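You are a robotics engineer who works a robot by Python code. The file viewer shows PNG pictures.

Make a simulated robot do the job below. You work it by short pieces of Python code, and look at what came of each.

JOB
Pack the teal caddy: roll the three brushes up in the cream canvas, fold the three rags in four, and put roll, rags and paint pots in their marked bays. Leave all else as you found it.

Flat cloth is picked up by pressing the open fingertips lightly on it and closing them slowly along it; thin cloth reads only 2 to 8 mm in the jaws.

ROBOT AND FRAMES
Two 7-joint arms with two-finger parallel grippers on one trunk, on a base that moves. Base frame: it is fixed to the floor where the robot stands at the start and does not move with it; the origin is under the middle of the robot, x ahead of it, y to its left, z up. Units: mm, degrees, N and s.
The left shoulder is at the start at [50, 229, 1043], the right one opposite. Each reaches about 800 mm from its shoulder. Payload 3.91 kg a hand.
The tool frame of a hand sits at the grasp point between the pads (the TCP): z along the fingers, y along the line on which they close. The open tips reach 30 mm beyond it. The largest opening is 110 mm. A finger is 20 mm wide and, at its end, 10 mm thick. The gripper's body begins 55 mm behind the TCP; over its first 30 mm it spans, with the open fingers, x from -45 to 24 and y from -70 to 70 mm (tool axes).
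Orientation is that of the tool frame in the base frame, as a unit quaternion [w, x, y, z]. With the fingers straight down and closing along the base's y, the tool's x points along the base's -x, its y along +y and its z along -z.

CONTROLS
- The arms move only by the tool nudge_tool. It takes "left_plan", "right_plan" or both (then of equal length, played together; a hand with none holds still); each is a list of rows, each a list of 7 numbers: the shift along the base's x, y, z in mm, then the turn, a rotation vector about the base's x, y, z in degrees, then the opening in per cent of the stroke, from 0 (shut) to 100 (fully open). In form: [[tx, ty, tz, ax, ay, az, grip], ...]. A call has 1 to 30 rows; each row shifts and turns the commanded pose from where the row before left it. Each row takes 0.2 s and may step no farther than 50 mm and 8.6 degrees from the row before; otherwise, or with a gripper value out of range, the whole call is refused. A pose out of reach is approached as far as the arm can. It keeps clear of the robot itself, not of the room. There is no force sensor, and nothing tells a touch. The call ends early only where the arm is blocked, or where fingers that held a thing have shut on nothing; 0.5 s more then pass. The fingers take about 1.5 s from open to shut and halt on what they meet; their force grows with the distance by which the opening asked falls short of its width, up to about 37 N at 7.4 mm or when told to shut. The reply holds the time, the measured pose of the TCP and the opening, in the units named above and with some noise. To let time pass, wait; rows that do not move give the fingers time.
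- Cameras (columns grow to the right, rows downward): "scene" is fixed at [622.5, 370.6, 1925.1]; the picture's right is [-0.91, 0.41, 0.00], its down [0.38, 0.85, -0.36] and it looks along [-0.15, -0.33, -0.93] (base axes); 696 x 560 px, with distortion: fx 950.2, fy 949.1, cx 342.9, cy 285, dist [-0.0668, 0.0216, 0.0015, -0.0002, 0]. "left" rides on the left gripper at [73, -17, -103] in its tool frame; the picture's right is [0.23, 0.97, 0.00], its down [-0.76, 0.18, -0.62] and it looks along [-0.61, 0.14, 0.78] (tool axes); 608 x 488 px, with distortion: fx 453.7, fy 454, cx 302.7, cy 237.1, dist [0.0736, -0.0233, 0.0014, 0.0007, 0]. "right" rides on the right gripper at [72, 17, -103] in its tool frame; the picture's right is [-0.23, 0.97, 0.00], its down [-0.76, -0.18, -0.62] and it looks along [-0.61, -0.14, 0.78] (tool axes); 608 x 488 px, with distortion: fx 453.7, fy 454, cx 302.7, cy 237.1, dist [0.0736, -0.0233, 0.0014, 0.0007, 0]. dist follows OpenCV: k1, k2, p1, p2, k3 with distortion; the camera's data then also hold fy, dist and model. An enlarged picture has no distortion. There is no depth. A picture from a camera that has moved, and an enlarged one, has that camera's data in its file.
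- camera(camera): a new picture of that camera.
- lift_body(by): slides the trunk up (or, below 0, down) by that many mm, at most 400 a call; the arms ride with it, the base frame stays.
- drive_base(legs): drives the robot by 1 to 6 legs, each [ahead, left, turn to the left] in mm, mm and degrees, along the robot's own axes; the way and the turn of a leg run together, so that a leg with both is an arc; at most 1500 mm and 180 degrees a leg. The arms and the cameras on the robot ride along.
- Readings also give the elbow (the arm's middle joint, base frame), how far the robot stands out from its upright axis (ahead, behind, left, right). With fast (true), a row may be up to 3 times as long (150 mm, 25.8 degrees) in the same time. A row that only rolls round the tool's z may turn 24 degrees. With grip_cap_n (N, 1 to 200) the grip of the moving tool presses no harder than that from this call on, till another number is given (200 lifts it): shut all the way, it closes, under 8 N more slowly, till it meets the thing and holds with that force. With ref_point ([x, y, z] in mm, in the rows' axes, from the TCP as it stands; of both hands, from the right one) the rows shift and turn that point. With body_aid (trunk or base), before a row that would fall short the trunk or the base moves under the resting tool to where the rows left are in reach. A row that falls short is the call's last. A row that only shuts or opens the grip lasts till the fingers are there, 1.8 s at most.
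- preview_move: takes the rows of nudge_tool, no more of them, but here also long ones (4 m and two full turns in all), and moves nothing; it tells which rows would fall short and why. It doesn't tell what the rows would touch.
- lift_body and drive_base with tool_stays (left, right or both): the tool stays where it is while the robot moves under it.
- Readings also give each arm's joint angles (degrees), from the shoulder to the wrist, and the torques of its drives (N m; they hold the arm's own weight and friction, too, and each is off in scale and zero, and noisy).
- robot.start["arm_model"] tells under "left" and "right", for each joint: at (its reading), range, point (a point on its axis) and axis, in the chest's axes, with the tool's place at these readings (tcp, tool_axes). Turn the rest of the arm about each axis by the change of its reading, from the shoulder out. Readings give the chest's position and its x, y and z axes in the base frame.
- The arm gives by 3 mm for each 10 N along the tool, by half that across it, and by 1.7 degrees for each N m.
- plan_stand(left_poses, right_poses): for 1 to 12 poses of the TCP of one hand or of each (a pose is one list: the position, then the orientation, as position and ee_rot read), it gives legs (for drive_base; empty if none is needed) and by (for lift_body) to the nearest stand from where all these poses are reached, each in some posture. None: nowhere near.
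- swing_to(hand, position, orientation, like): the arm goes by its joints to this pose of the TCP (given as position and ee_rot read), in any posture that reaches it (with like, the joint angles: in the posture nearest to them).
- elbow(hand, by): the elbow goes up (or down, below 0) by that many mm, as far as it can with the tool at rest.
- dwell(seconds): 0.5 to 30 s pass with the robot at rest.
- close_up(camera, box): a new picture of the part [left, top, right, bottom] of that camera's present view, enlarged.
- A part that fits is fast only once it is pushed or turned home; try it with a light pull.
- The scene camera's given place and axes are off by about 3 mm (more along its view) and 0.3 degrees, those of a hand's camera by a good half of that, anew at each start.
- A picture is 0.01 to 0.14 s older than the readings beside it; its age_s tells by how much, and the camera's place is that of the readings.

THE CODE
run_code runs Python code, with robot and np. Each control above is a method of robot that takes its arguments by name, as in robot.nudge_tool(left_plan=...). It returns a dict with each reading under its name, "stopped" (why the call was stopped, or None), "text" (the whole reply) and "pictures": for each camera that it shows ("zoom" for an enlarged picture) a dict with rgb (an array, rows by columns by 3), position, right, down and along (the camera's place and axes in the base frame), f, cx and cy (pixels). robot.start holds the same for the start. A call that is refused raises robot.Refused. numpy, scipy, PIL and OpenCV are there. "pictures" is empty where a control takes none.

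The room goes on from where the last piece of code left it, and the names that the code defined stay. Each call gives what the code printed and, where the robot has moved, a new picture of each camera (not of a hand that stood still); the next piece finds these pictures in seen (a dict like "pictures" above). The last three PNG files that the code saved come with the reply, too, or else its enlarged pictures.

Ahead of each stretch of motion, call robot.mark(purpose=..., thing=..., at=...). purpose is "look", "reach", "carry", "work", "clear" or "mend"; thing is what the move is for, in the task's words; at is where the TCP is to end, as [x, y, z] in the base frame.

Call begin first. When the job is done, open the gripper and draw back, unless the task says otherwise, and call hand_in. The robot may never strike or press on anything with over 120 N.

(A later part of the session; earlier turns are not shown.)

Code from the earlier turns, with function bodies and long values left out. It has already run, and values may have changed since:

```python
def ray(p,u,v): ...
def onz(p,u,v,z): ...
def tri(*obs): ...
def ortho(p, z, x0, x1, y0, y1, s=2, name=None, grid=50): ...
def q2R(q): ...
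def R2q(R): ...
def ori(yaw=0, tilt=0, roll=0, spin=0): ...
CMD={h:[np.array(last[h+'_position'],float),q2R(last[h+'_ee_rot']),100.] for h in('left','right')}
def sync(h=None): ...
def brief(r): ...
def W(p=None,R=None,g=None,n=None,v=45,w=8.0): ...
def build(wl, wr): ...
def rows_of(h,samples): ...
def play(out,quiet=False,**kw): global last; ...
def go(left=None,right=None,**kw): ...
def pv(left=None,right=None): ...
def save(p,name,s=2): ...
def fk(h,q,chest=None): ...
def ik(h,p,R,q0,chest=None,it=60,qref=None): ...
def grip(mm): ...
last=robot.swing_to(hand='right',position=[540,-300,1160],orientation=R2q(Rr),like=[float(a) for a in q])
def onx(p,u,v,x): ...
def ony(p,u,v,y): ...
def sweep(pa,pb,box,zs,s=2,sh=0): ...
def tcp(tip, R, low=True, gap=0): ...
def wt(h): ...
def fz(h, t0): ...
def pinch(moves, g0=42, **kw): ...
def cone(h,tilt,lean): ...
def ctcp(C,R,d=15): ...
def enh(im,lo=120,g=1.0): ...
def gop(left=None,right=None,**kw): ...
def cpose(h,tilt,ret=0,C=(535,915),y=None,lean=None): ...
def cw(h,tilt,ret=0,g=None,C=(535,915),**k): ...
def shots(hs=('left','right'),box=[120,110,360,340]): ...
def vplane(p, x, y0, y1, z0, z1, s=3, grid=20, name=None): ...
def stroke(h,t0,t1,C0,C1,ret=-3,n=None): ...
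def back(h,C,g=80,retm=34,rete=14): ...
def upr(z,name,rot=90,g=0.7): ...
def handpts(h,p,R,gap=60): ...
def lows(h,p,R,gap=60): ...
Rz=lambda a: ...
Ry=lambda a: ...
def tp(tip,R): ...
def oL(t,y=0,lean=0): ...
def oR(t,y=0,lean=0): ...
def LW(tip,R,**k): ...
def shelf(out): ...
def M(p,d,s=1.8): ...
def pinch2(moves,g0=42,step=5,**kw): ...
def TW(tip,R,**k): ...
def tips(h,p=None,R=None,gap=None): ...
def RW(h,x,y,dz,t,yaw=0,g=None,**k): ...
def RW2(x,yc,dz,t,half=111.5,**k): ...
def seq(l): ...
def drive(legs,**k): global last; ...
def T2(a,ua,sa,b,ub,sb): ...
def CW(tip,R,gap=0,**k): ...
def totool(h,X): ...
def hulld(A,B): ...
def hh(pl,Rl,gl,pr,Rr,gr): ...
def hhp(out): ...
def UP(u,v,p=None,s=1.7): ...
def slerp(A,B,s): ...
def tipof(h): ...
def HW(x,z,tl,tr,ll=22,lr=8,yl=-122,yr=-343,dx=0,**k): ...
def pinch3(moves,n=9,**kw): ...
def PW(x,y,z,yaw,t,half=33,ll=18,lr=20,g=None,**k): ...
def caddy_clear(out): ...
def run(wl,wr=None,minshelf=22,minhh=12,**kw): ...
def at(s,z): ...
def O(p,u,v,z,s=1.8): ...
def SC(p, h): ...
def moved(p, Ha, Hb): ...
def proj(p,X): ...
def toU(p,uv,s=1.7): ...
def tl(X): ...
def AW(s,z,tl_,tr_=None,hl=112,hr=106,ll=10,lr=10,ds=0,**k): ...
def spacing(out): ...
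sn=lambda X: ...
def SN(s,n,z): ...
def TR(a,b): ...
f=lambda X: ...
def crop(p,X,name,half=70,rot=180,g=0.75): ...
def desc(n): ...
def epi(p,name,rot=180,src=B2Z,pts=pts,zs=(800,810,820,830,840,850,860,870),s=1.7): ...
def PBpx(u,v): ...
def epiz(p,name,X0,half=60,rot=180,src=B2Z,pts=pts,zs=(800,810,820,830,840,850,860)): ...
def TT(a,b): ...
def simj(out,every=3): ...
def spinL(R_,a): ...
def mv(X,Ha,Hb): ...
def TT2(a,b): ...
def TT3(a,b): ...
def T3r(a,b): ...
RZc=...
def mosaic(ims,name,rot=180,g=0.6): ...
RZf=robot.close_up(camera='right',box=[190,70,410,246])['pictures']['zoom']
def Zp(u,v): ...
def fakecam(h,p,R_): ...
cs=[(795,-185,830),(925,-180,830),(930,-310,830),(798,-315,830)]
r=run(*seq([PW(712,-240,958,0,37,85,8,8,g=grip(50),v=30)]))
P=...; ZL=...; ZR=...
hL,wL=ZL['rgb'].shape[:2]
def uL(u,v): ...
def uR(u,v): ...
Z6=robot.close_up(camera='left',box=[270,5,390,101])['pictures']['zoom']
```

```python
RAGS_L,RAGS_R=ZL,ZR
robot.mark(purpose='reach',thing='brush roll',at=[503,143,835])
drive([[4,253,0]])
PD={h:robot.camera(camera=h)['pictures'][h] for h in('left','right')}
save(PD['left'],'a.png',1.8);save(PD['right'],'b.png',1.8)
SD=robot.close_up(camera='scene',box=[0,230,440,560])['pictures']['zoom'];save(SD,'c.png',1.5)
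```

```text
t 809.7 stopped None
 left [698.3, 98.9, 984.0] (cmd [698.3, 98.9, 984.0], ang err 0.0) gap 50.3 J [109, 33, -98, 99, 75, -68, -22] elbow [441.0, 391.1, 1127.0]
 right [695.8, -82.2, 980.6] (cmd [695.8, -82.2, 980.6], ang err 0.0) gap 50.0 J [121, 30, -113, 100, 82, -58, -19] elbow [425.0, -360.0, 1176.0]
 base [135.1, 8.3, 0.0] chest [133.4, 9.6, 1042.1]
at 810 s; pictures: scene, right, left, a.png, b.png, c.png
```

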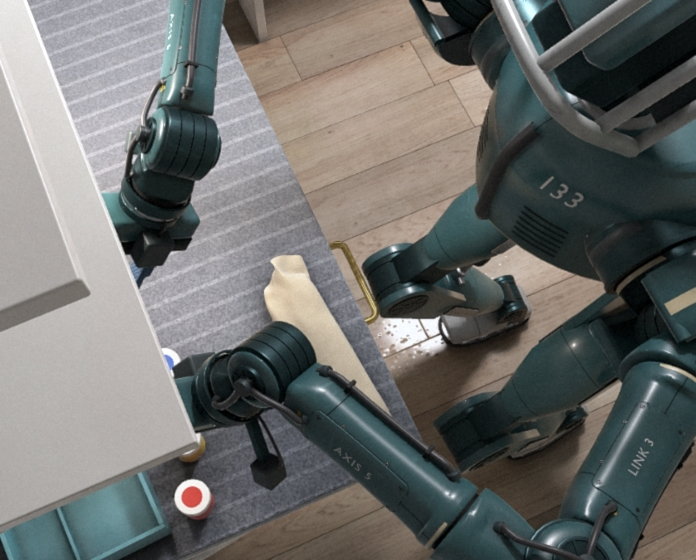

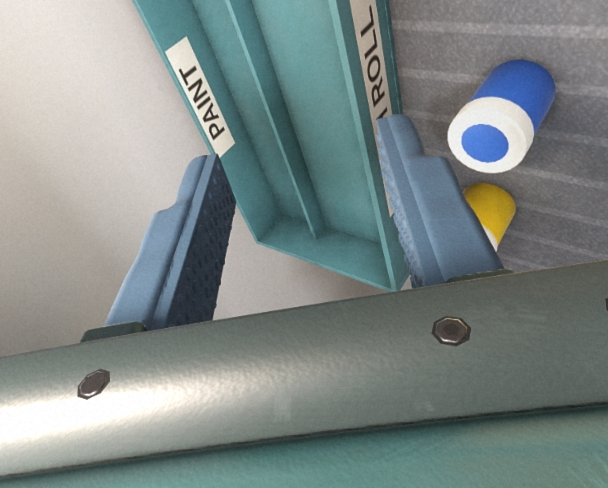

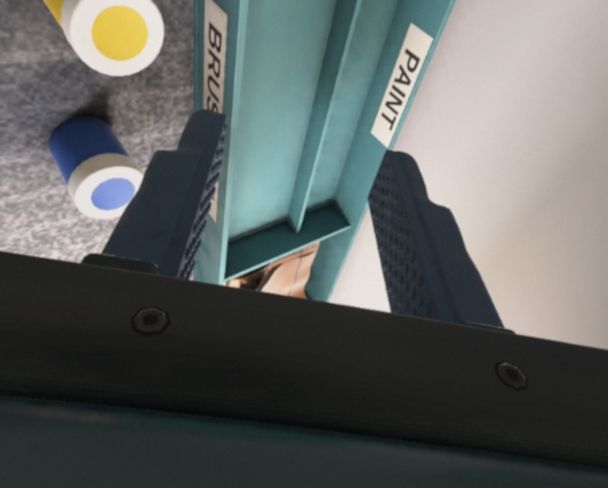

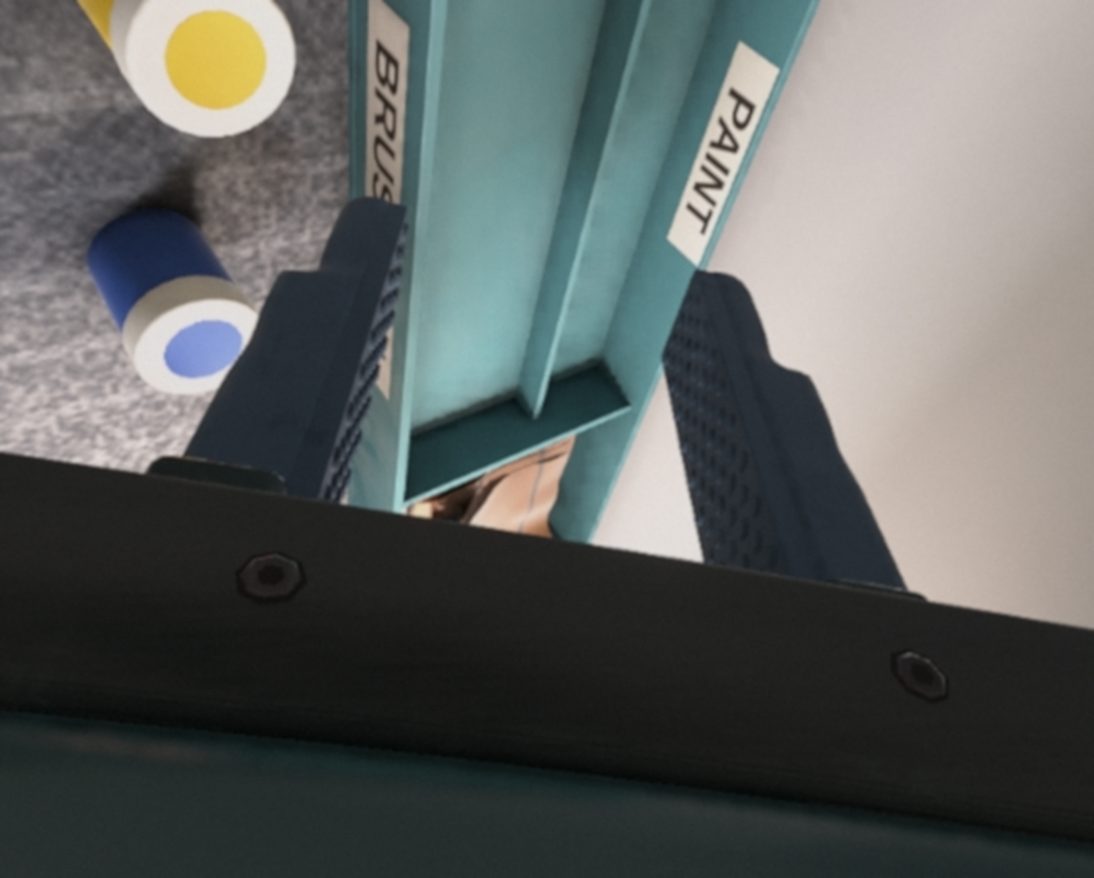

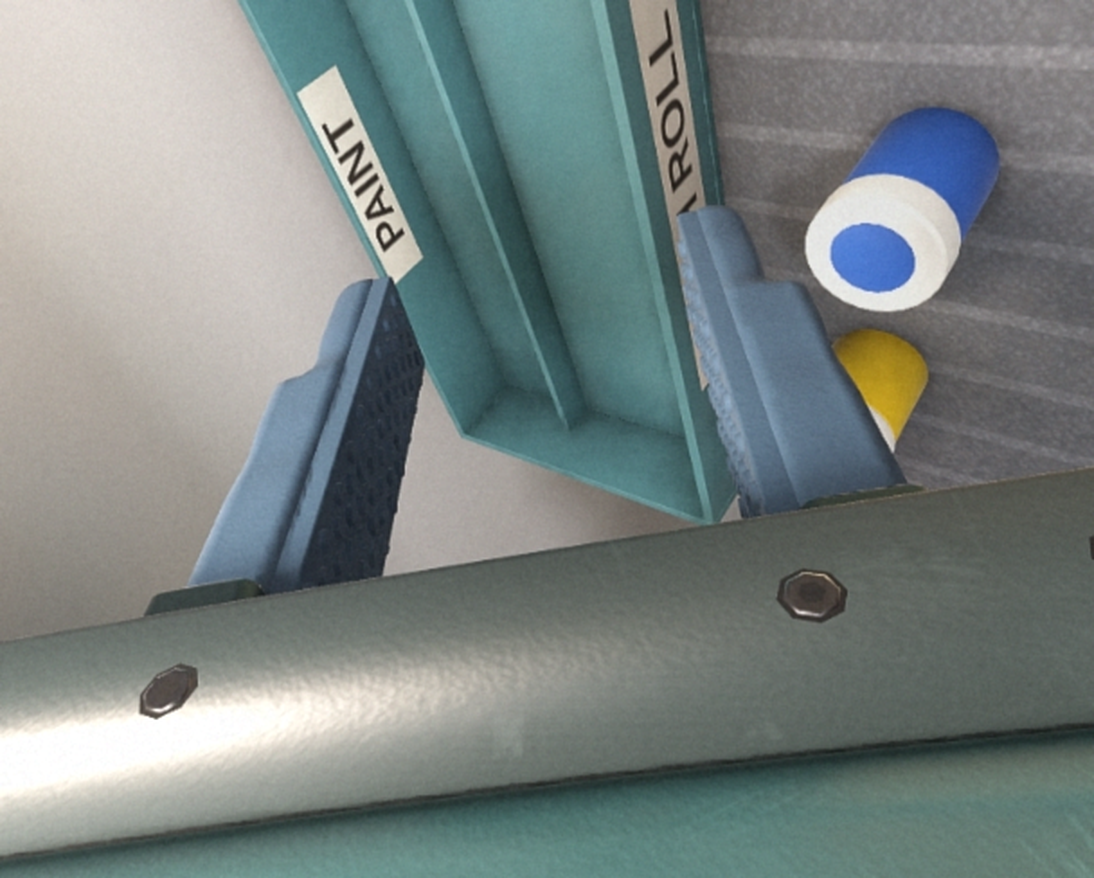

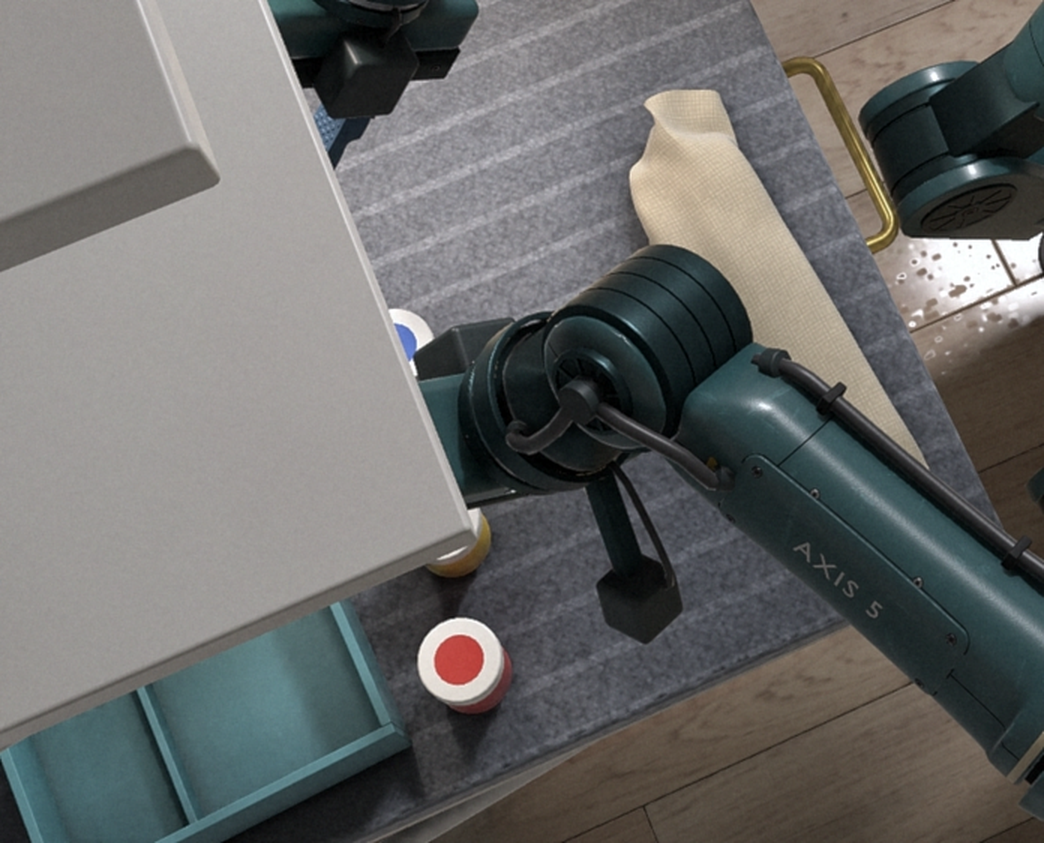

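```python
L_,R_=PD['left'],PD['right']
print('blue L/R',T2(L_,(202,349),1.8,R_,(873,257),1.8))
for z in(850,853,856):
    print(z,'blue L',O(L_,202,349,z).round(1),'R',O(R_,873,257,z).round(1),'yellow L',O(L_,215,59,z).round(1),'red S',O(SD,459,659,z,1.5).round(1),'blue S',O(SD,393,343,z,1.5).round(1))
print('lid dia yellow',np.linalg.norm(O(L_,128,55,853)-O(L_,296,55,853)),'red',np.linalg.norm(O(SD,418,658,853,1.5)-O(SD,502,660,853,1.5)))
print('L: front inner top',O(L_,445,0,848).round(),O(L_,407,500,848).round(),'back inner',O(L_,630,405,848).round(),O(L_,808,0,848).round(),'div top',O(L_,648,0,826).round(),O(L_,536,417,826).round(),'floor corners',O(L_,412,432,804).round(),O(L_,516,396,804).round(),O(L_,598,360,804).round())
print('R: front inner top',O(R_,598,0,848).round(),O(R_,700,515,848).round(),'back inner',O(R_,466,433,848).round(),O(R_,250,0,848).round(),'div top',O(R_,408,0,826).round(),O(R_,568,428,826).round(),'floor',O(R_,500,388,804).round(),O(R_,584,407,804).round())
print('S: front-left inner',O(SD,383,727,848,1.5).round(),O(SD,328,605,848,1.5).round(),'div',O(SD,188,820,826,1.5).round(),O(SD,142,688,826,1.5).round(),'back',O(SD,15,750,848,1.5).round())
print('FL outer corner',T2(R_,(712,524),1.8,SD,(405,734),1.5),'div end',T2(R_,(568,428),1.8,SD,(191,822),1.5))
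```

```text
blue L/R (array([689.4, -10.8, 846.9]), [1.5, 1.5])
850 blue L [686.9  -7.3 850. ] R [689.9 -13.  850. ] yellow L [697.6  83.8 850. ] red S [712.9 157.3 850. ] blue S [687.9  -2.4 850. ]
853 blue L [686.   -4.4 853. ] R [688.9 -15.4 853. ] yellow L [696.6  85.3 853. ] red S [712.6 157.9 853. ] blue S [687.8  -1.3 853. ]
856 blue L [685.1  -1.5 856. ] R [688.  -17.7 856. ] yellow L [695.5  86.9 856. ] red S [712.4 158.5 856. ] blue S [ 6.876e+02 -3.000e-01  8.560e+02]
lid dia yellow 38.57362934984122 red 39.89825619489508
L: front inner top [761.  95. 848.] [ 775. -140.  848.] back inner [ 919. -132.  848.] [920.  90. 848.] div top [860.  83. 826.] [ 870. -143.  826.] floor corners [ 803. -148.  804.] [ 872. -148.  804.] [ 932. -140.  804.]
R: front inner top [771. -80. 848.] [761. 155. 848.] back inner [915. 165. 848.] [932. -76. 848.] div top [871. -69. 826.] [854. 156. 826.] floor [925. 172. 804.] [859. 163. 804.]
S: front-left inner [757. 172. 848.] [762. 107. 848.] div [859. 171. 826.] [860. 103. 826.] back [919. 112. 848.]
FL outer corner (array([755.7, 175.5, 837.7]), [6.1, 6.1]) div end (array([861.7, 169.8, 816.6]), [1.9, 1.9])
at 810 s; pictures: none, as the robot has not moved
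```

```python
print('FL',tri((R_,712/1.8,524/1.8),(SC(SD,'right'),405/1.5,734/1.5)),'div',tri((R_,568/1.8,428/1.8),(SC(SD,'right'),191/1.5,822/1.5)))
wl=[TW((590,130,935),oL(22,0,4),g=grip(75)),TW((502,148,872),oL(6,0,0),g=grip(92),v=32)]
wr=[TW((590,-80,935),oR(22,0,4),g=grip(65)),TW((505,-79,869),oR(6,0,0),g=grip(72),v=32)]
out=build(wl,wr);simj(out,3);hhp(out)
robot.mark(purpose='reach',thing='brush roll',at=[500,148,834])
r=run(out)
if r:
    P=shots(box=[200,230,450,470])
```

```text
FL (array([754.4, 168. , 842.3]), [4.4, 4.4]) div (array([859.4, 162.9, 821.3]), [0.3, 0.3])
left 2 [113, 42, -97, 117, 88, -80, -14] 0.0 elbow [ 410.  430. 1134.]
left 5 [110, 43, -99, 124, 95, -83, -10] 0.0 elbow [ 409.  438. 1120.]
left 6 [109, 44, -100, 126, 97, -84, -9] 0.0 elbow [ 409.  439. 1114.]
right 2 [125, 33, -111, 115, 95, -69, -11] 0.0 elbow [ 407. -373. 1193.]
right 5 [122, 31, -113, 120, 102, -71, -7] 0.0 elbow [ 420. -365. 1182.]
right 6 [121, 30, -113, 122, 103, -71, -6] 0.0 elbow [ 425. -361. 1176.]
hand-hand (111, 'body', 'body', 0)
7 rows; every row is in reach
t 811.5 stopped None
 left [498.2, 149.0, 901.5] (cmd [498.9, 148.0, 901.8], ang err 0.2) gap 91.5 J [108, 44, -100, 126, 96, -84, -9] elbow [408.9, 441.1, 1112.9]
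 right [501.5, -78.4, 898.7] (cmd [501.9, -79.0, 898.8], ang err 0.3) gap 72.1 J [121, 30, -113, 122, 103, -71, -6] elbow [425.0, -360.1, 1176.9]
 base [135.1, 8.6, 0.0] chest [133.2, 9.9, 1042.0]
at 811 s; pictures: scene, right, left, a.png, b.png, c.png
```

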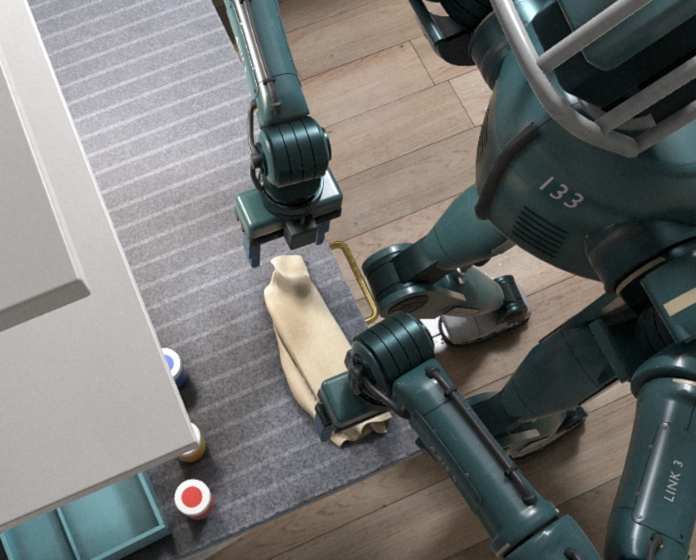

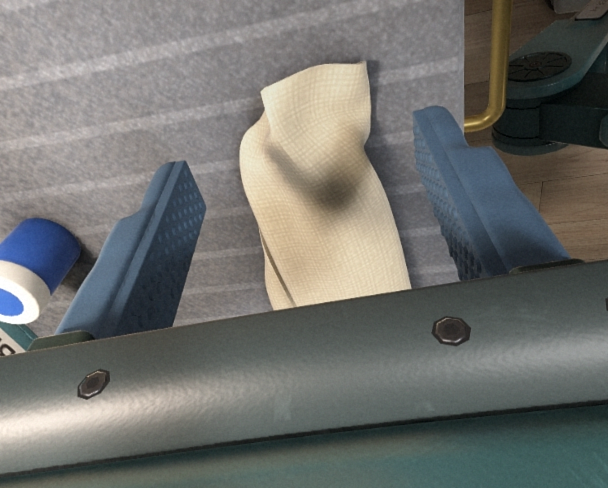

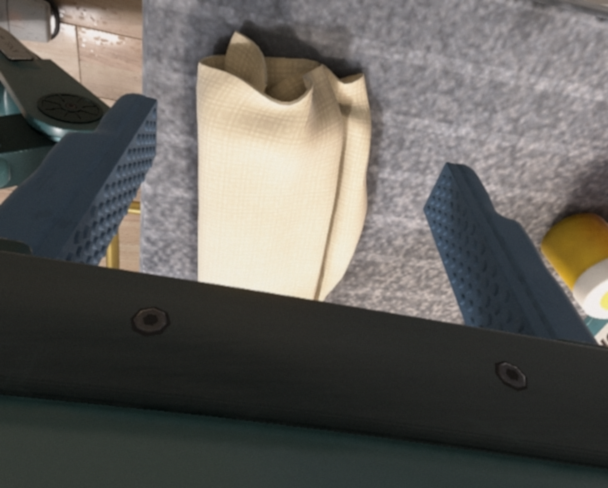

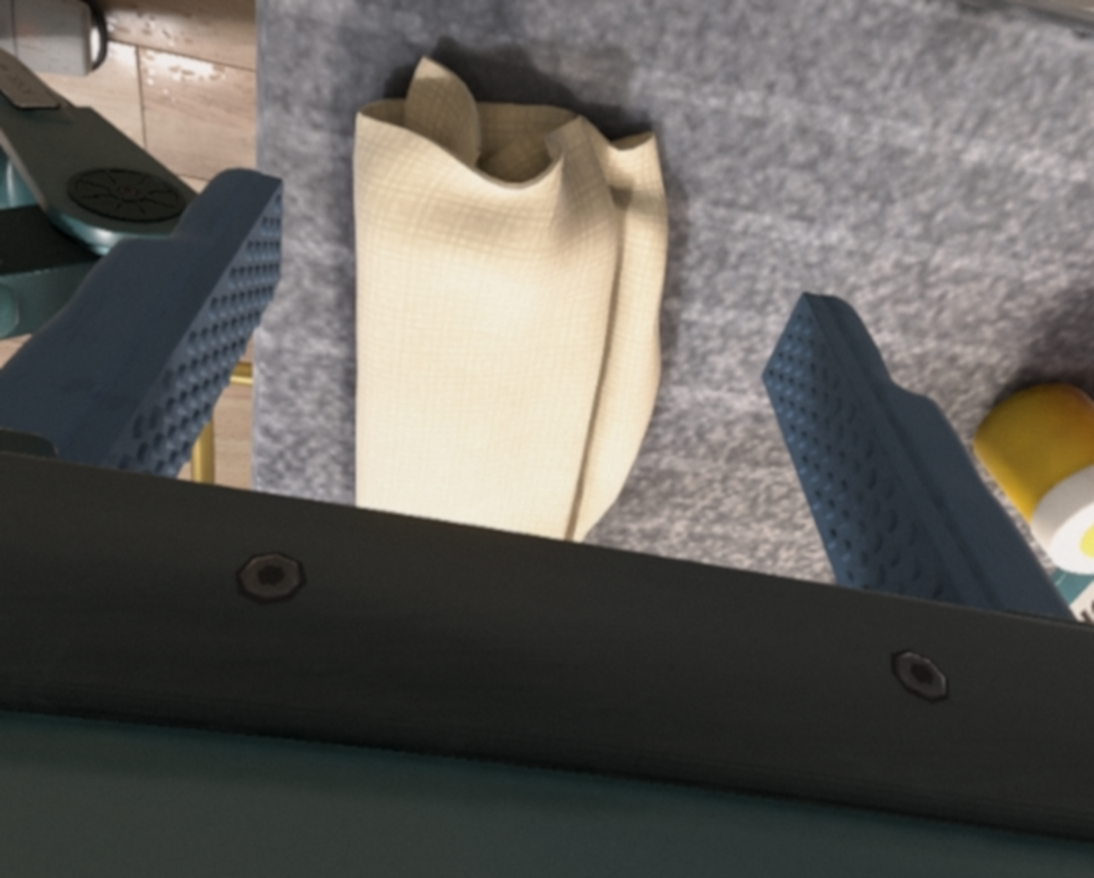

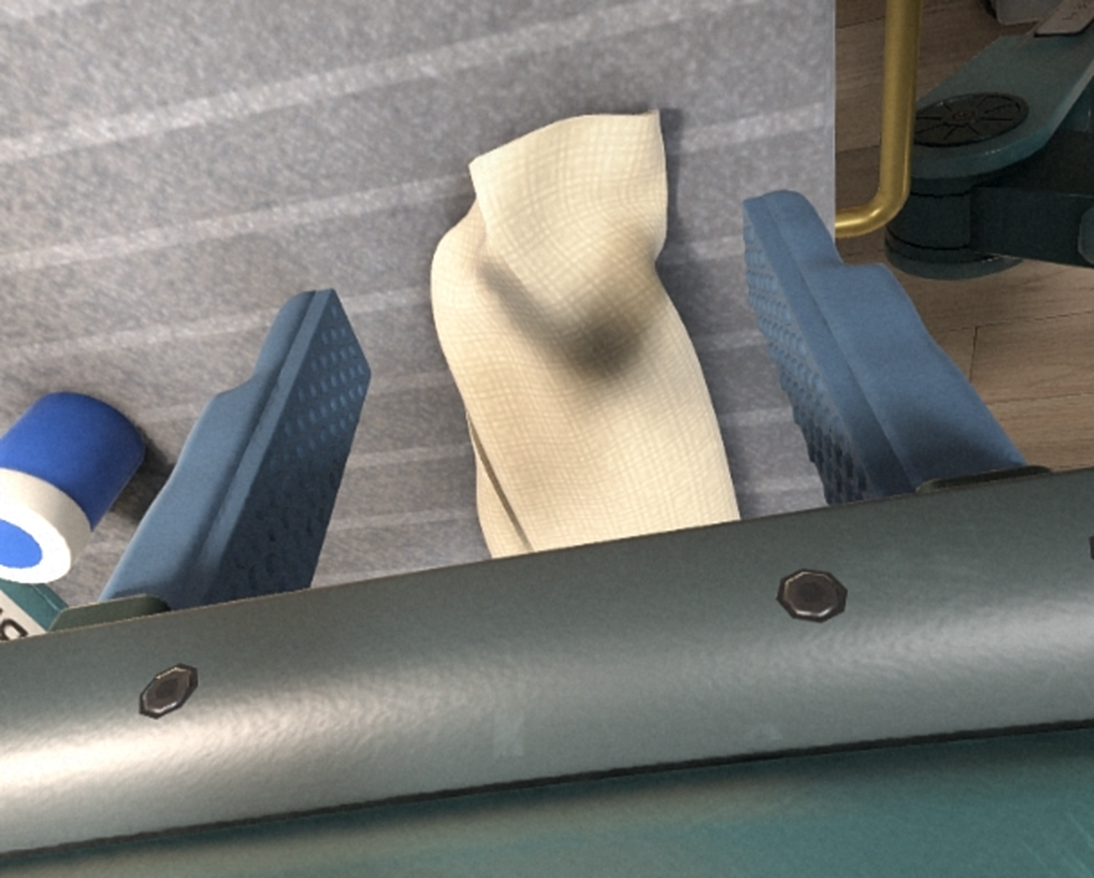

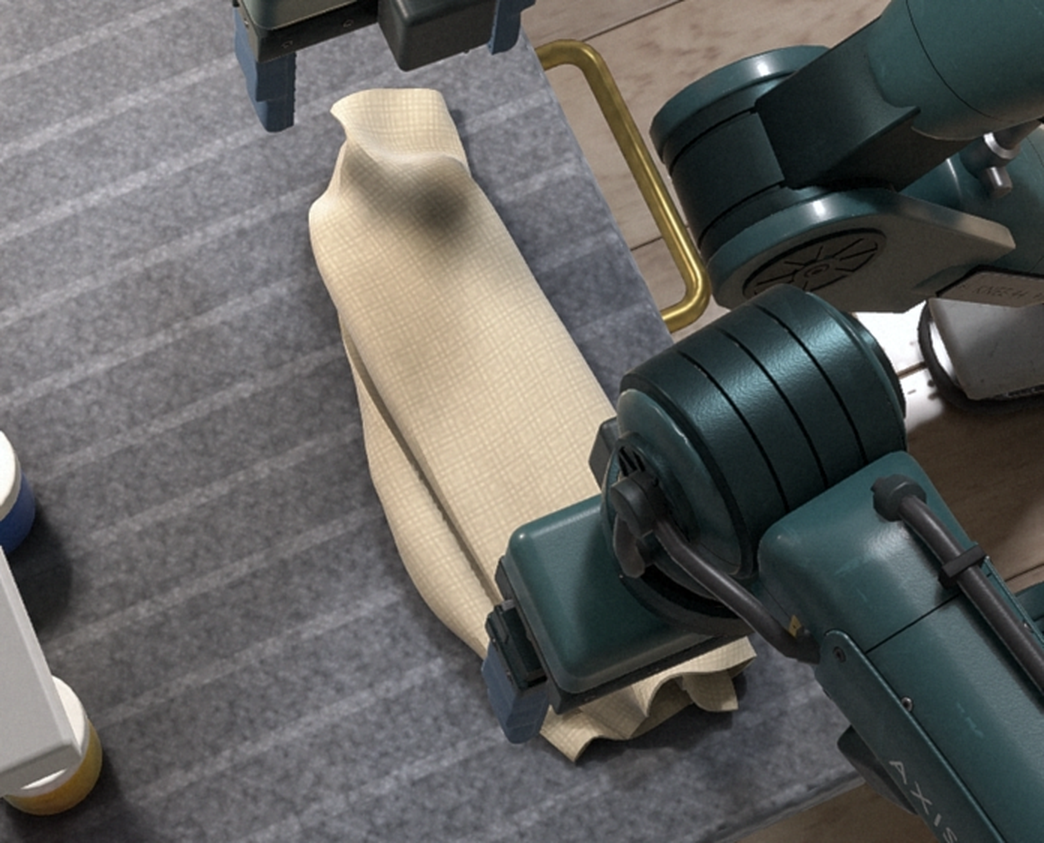

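```python
Zl=SC(P['z'],'left');Zr=SC(P['z'],'right')
for n,a,b in [('near top corner',(358,115),(754,657)),('tail corner',(655,135),(575,763)),('inner flap',(425,57),(737,709)),('dent',(510,187),(675,676)),('far top',(582,117),(632,738))]: print('L',n,T2(P['left'],a,1.8,Zl,b,1.5))
for n,a,b in [('far corner',(470,160),(332,107)),('near corner',(658,111),(440,92)),('neck near',(657,262),(467,168)),('shoulder',(436,252),(310,210)),('stain',(600,348),(440,210))]: print('R',n,T2(P['right'],a,1.8,Zr,b,1.5))
ZL=robot.close_up(camera='left',box=[185,10,385,170])['pictures']['zoom'];upr(ZL,'a.png',180,0.55)
crop(RZf if False else RZc,(500,-85,815),'b.png',half=110,g=0.5)
```

```text
L near top corner (array([463.3, 152. , 811.1]), [0.4, 0.4])
L tail corner (array([533.3, 159.8, 807.5]), [0.2, 0.2])
L inner flap (array([476.2, 166.3, 810. ]), [0.9, 0.9])
L dent (array([494.9, 154.1, 842.6]), [1.4, 1.4])
L far top (array([513. , 161.6, 813.3]), [1.0, 1.0])
R far corner (array([522.5, -89.5, 828.7]), [0.4, 0.4])
R near corner (array([482.5, -86.1, 811.1]), [0.1, 0.1])
R neck near (array([486.7, -52.4, 817.9]), [0.8, 0.8])
R shoulder (array([543.1, -62.3, 812.8]), [0.2, 0.2])
R stain (array([503.1, -37.4, 829.7]), [0.7, 0.7])
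b.png (264, -100, 539, 119) 3.6363636363636362
at 811 s; pictures: a.png, b.png
```

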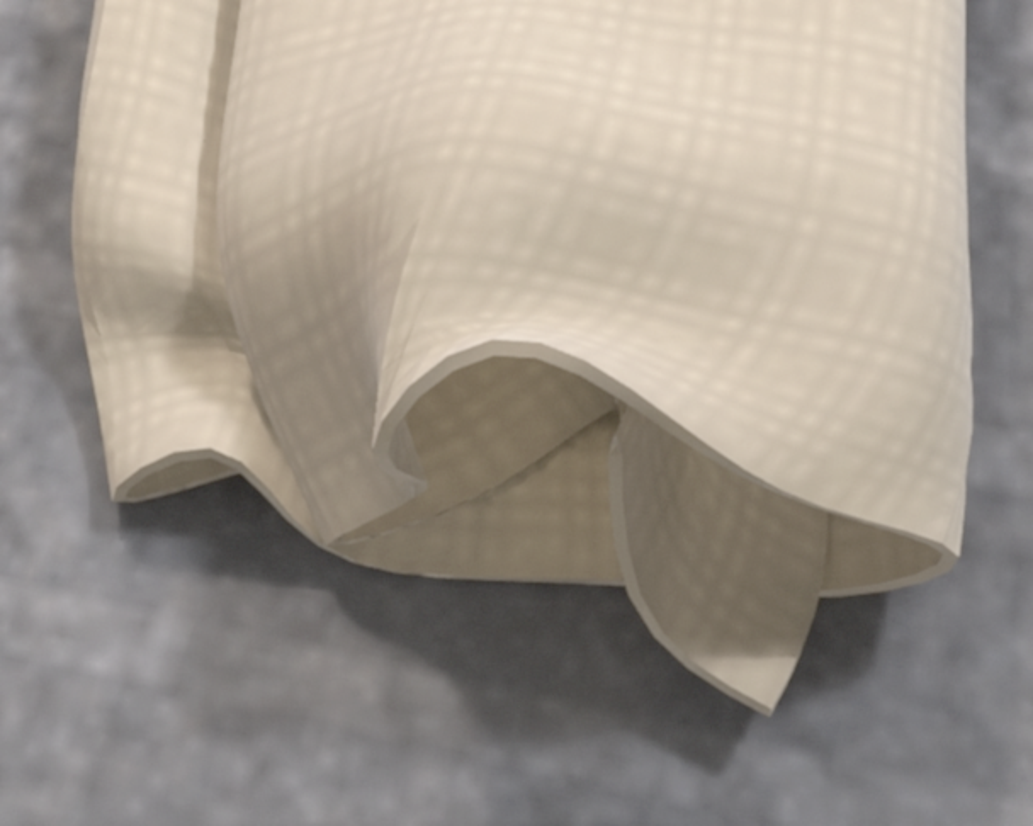

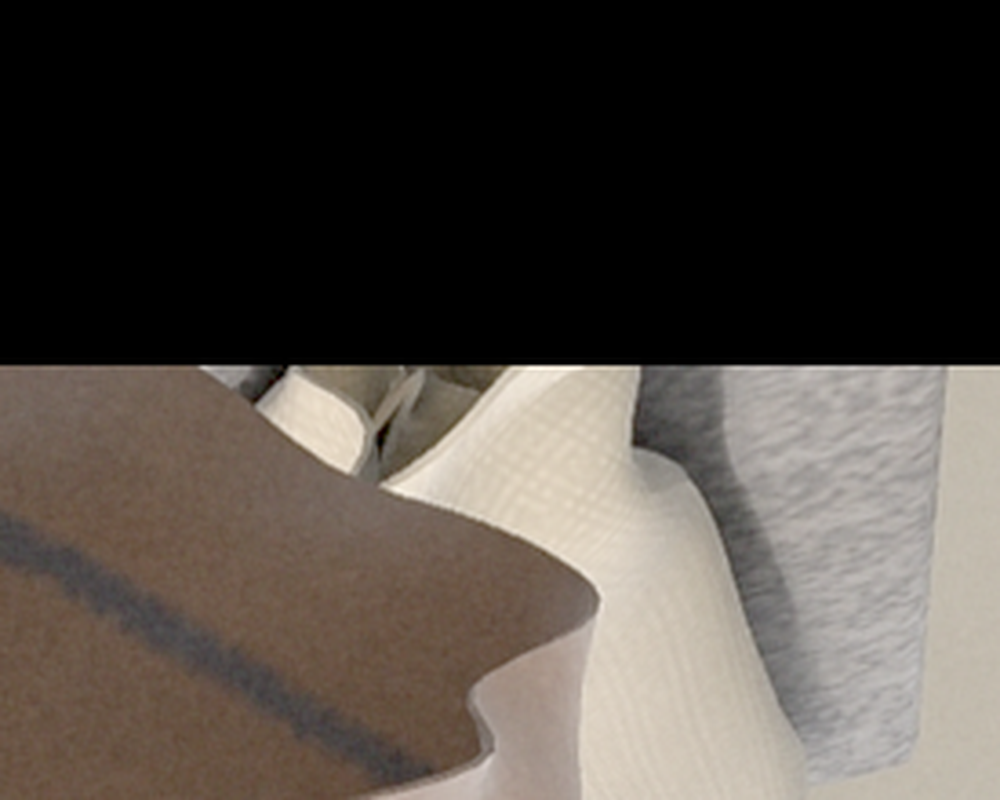

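```python
RL0=oL(0,0,0);RR0=oR(0,0,0)
robot.mark(purpose='reach',thing='brush roll',at=[502,148,834])
r=run([W((502.5,148,848),RL0,v=24),W((502.5,148,834),n=2)],[W((510,-76,845),RR0,v=24),W((510,-76,831),n=2)])
if r:
    for h in('left','right'): print(np.array(last[h+'_position'])-CMD[h][0])
    r=run([W((501,147,834),g=grip(44),n=5)],[W((510,-75.5,831),g=grip(40),n=5)],grip_cap_n=8)
    P=shots(box=[200,230,450,470])
```

```text
5 rows; every row is in reach
t 812.8 stopped None
 left [503.0, 148.6, 834.4] (cmd [502.5, 148.0, 834.0], ang err 0.1) gap 91.5 J [100, 42, -105, 122, 92, -79, -12] elbow [423.0, 434.0, 1079.8]
 right [510.3, -75.6, 830.9] (cmd [510.0, -76.0, 831.0], ang err 0.2) gap 72.1 J [111, 28, -117, 116, 100, -67, -8] elbow [451.0, -347.0, 1134.0]
 base [135.2, 8.6, 0.0] chest [133.4, 9.9, 1042.3]
[0.5 0.6 0.4]
[ 0.3  0.4 -0.1]
5 rows; every row is in reach
t 825.6 stopped None
 left [501.5, 147.9, 834.5] (cmd [501.0, 147.0, 834.0], ang err 0.1) gap 42.5 J [100, 42, -105, 122, 92, -79, -11] elbow [423.0, 433.1, 1080.3]
 right [510.5, -75.0, 830.9] (cmd [510.0, -75.5, 831.0], ang err 0.2) gap 40.1 J [111, 27, -117, 116, 100, -67, -8] elbow [451.0, -347.0, 1134.0]
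 base [135.1, 8.6, 0.0] chest [133.3, 10.0, 1042.3]
at 826 s; pictures: scene, right, left, a.png, b.png, c.png
```

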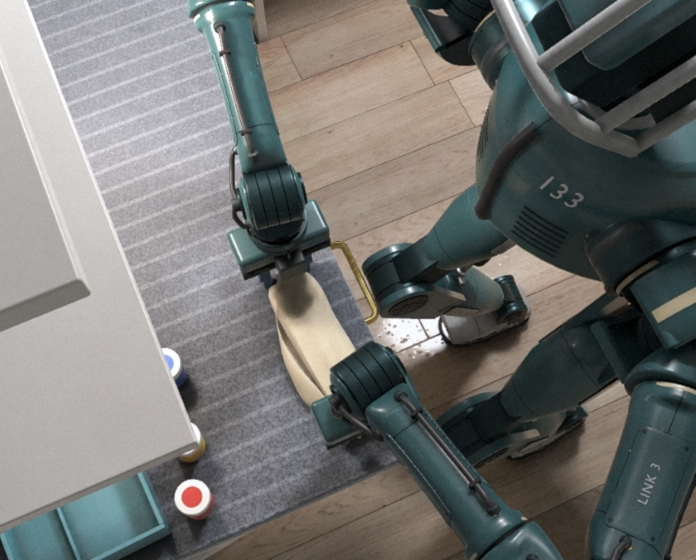

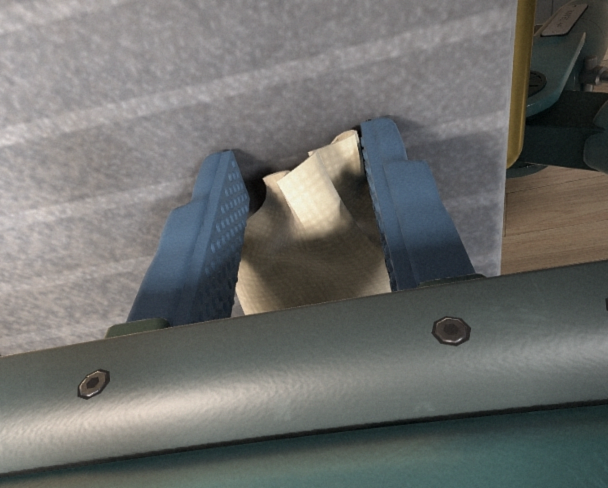

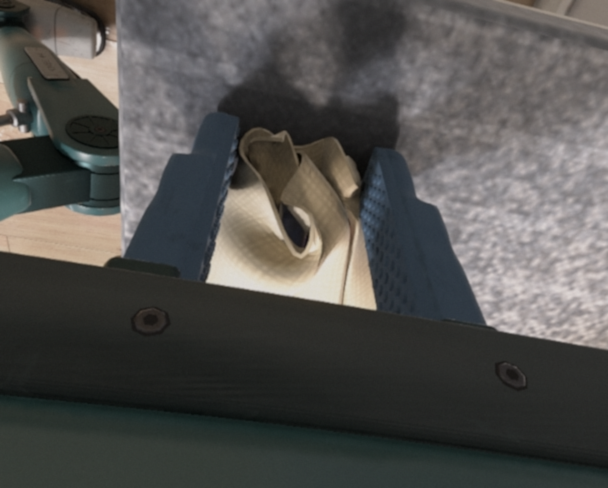

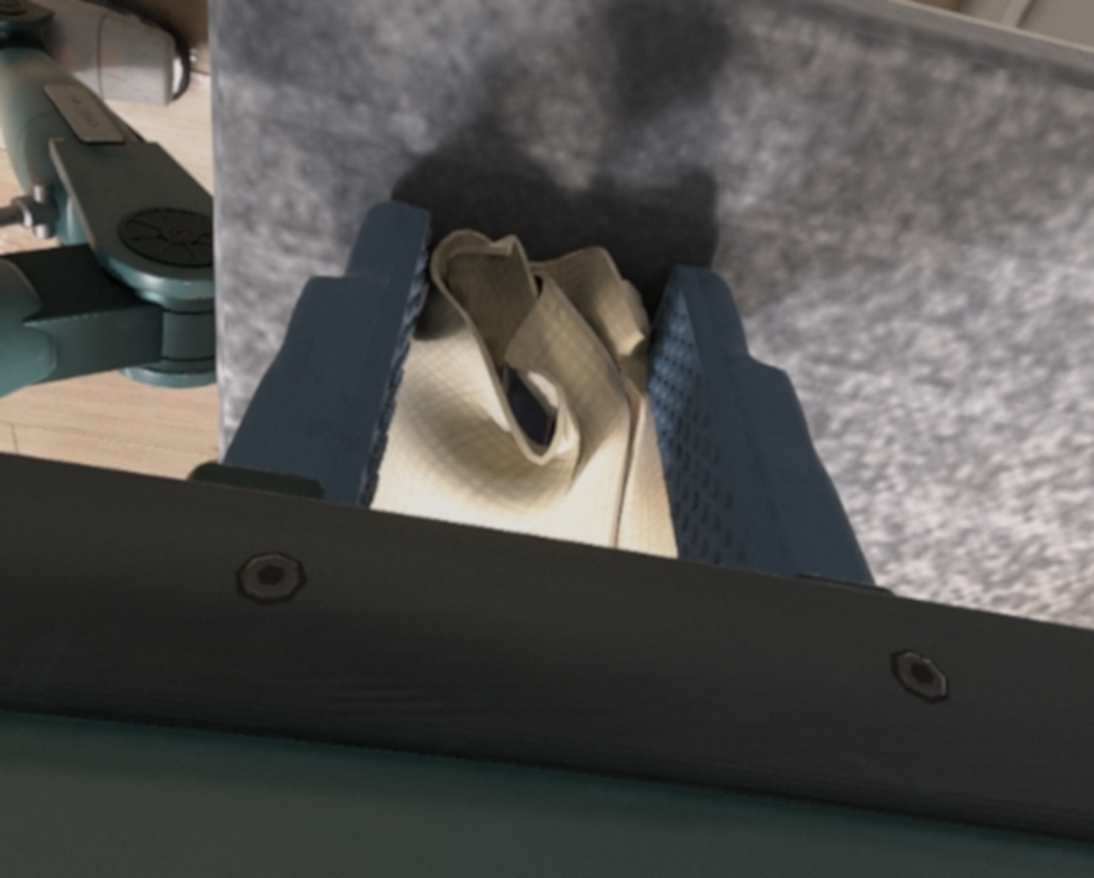

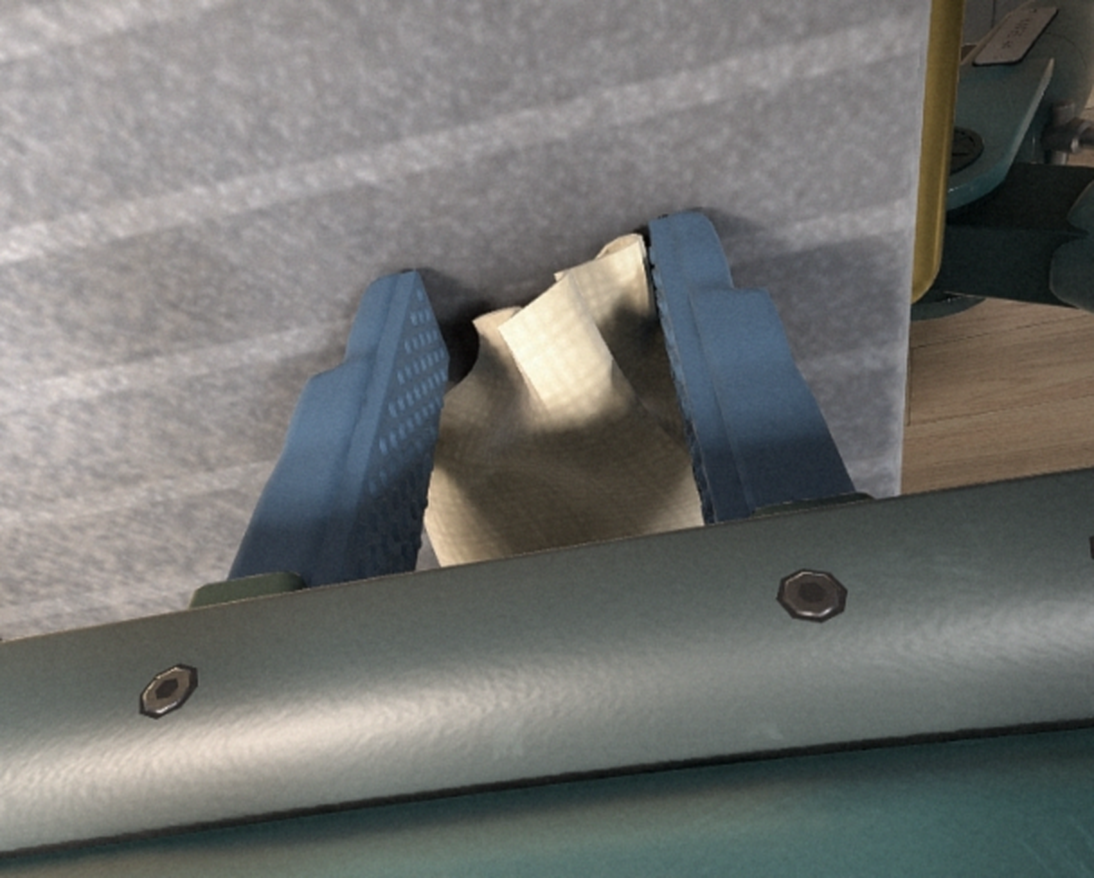

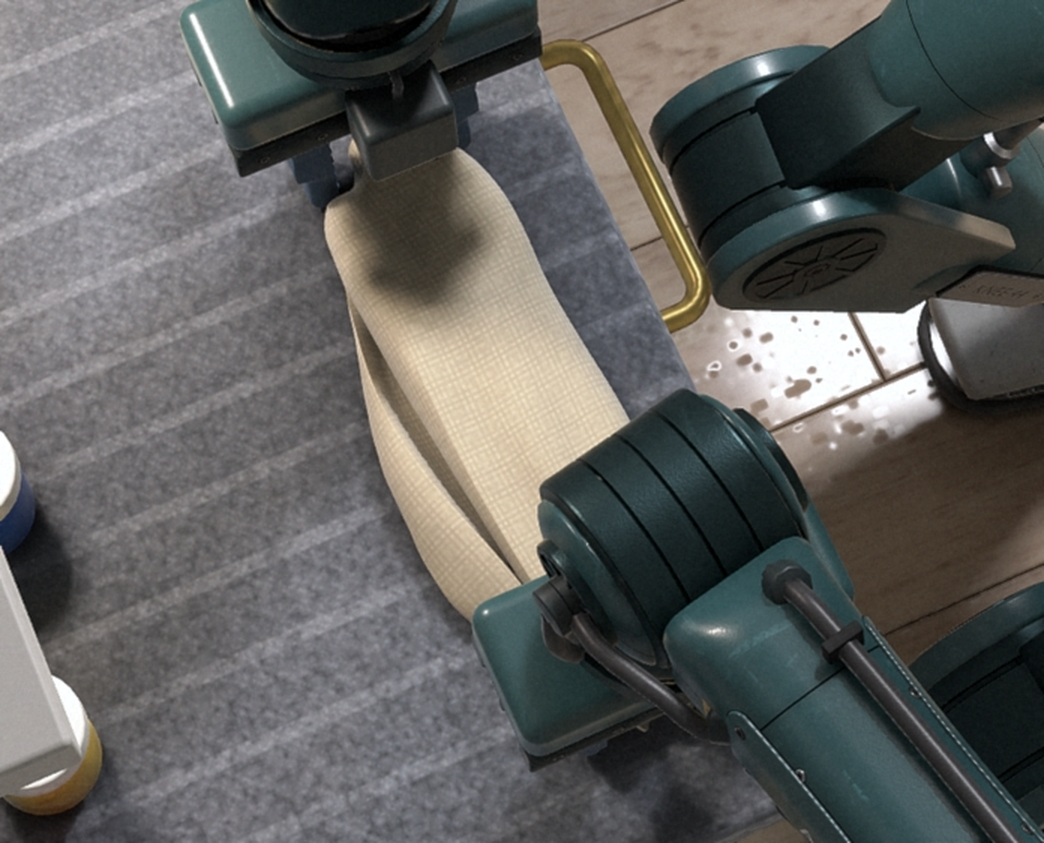

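```python
play(build([W((501,144.5,834),g=grip(20),n=2)],[W((510,-72.5,831),g=grip(20),n=2)]),grip_cap_n=8)
P=shots(box=[200,230,450,470])
```

```text
t 827.1 stopped None
 left [501.2, 145.6, 834.6] (cmd [501.0, 144.5, 834.0], ang err 0.2) gap 25.2 J [100, 42, -105, 122, 92, -79, -11] elbow [424.9, 430.9, 1079.9]
 right [510.1, -72.2, 831.4] (cmd [510.0, -72.5, 831.0], ang err 0.3) gap 22.8 J [111, 26, -118, 115, 101, -67, -8] elbow [452.0, -342.0, 1138.0]
 base [135.1, 8.6, 0.0] chest [133.3, 10.0, 1042.5]
at 827 s; pictures: scene, right, left, a.png, b.png, c.png
```

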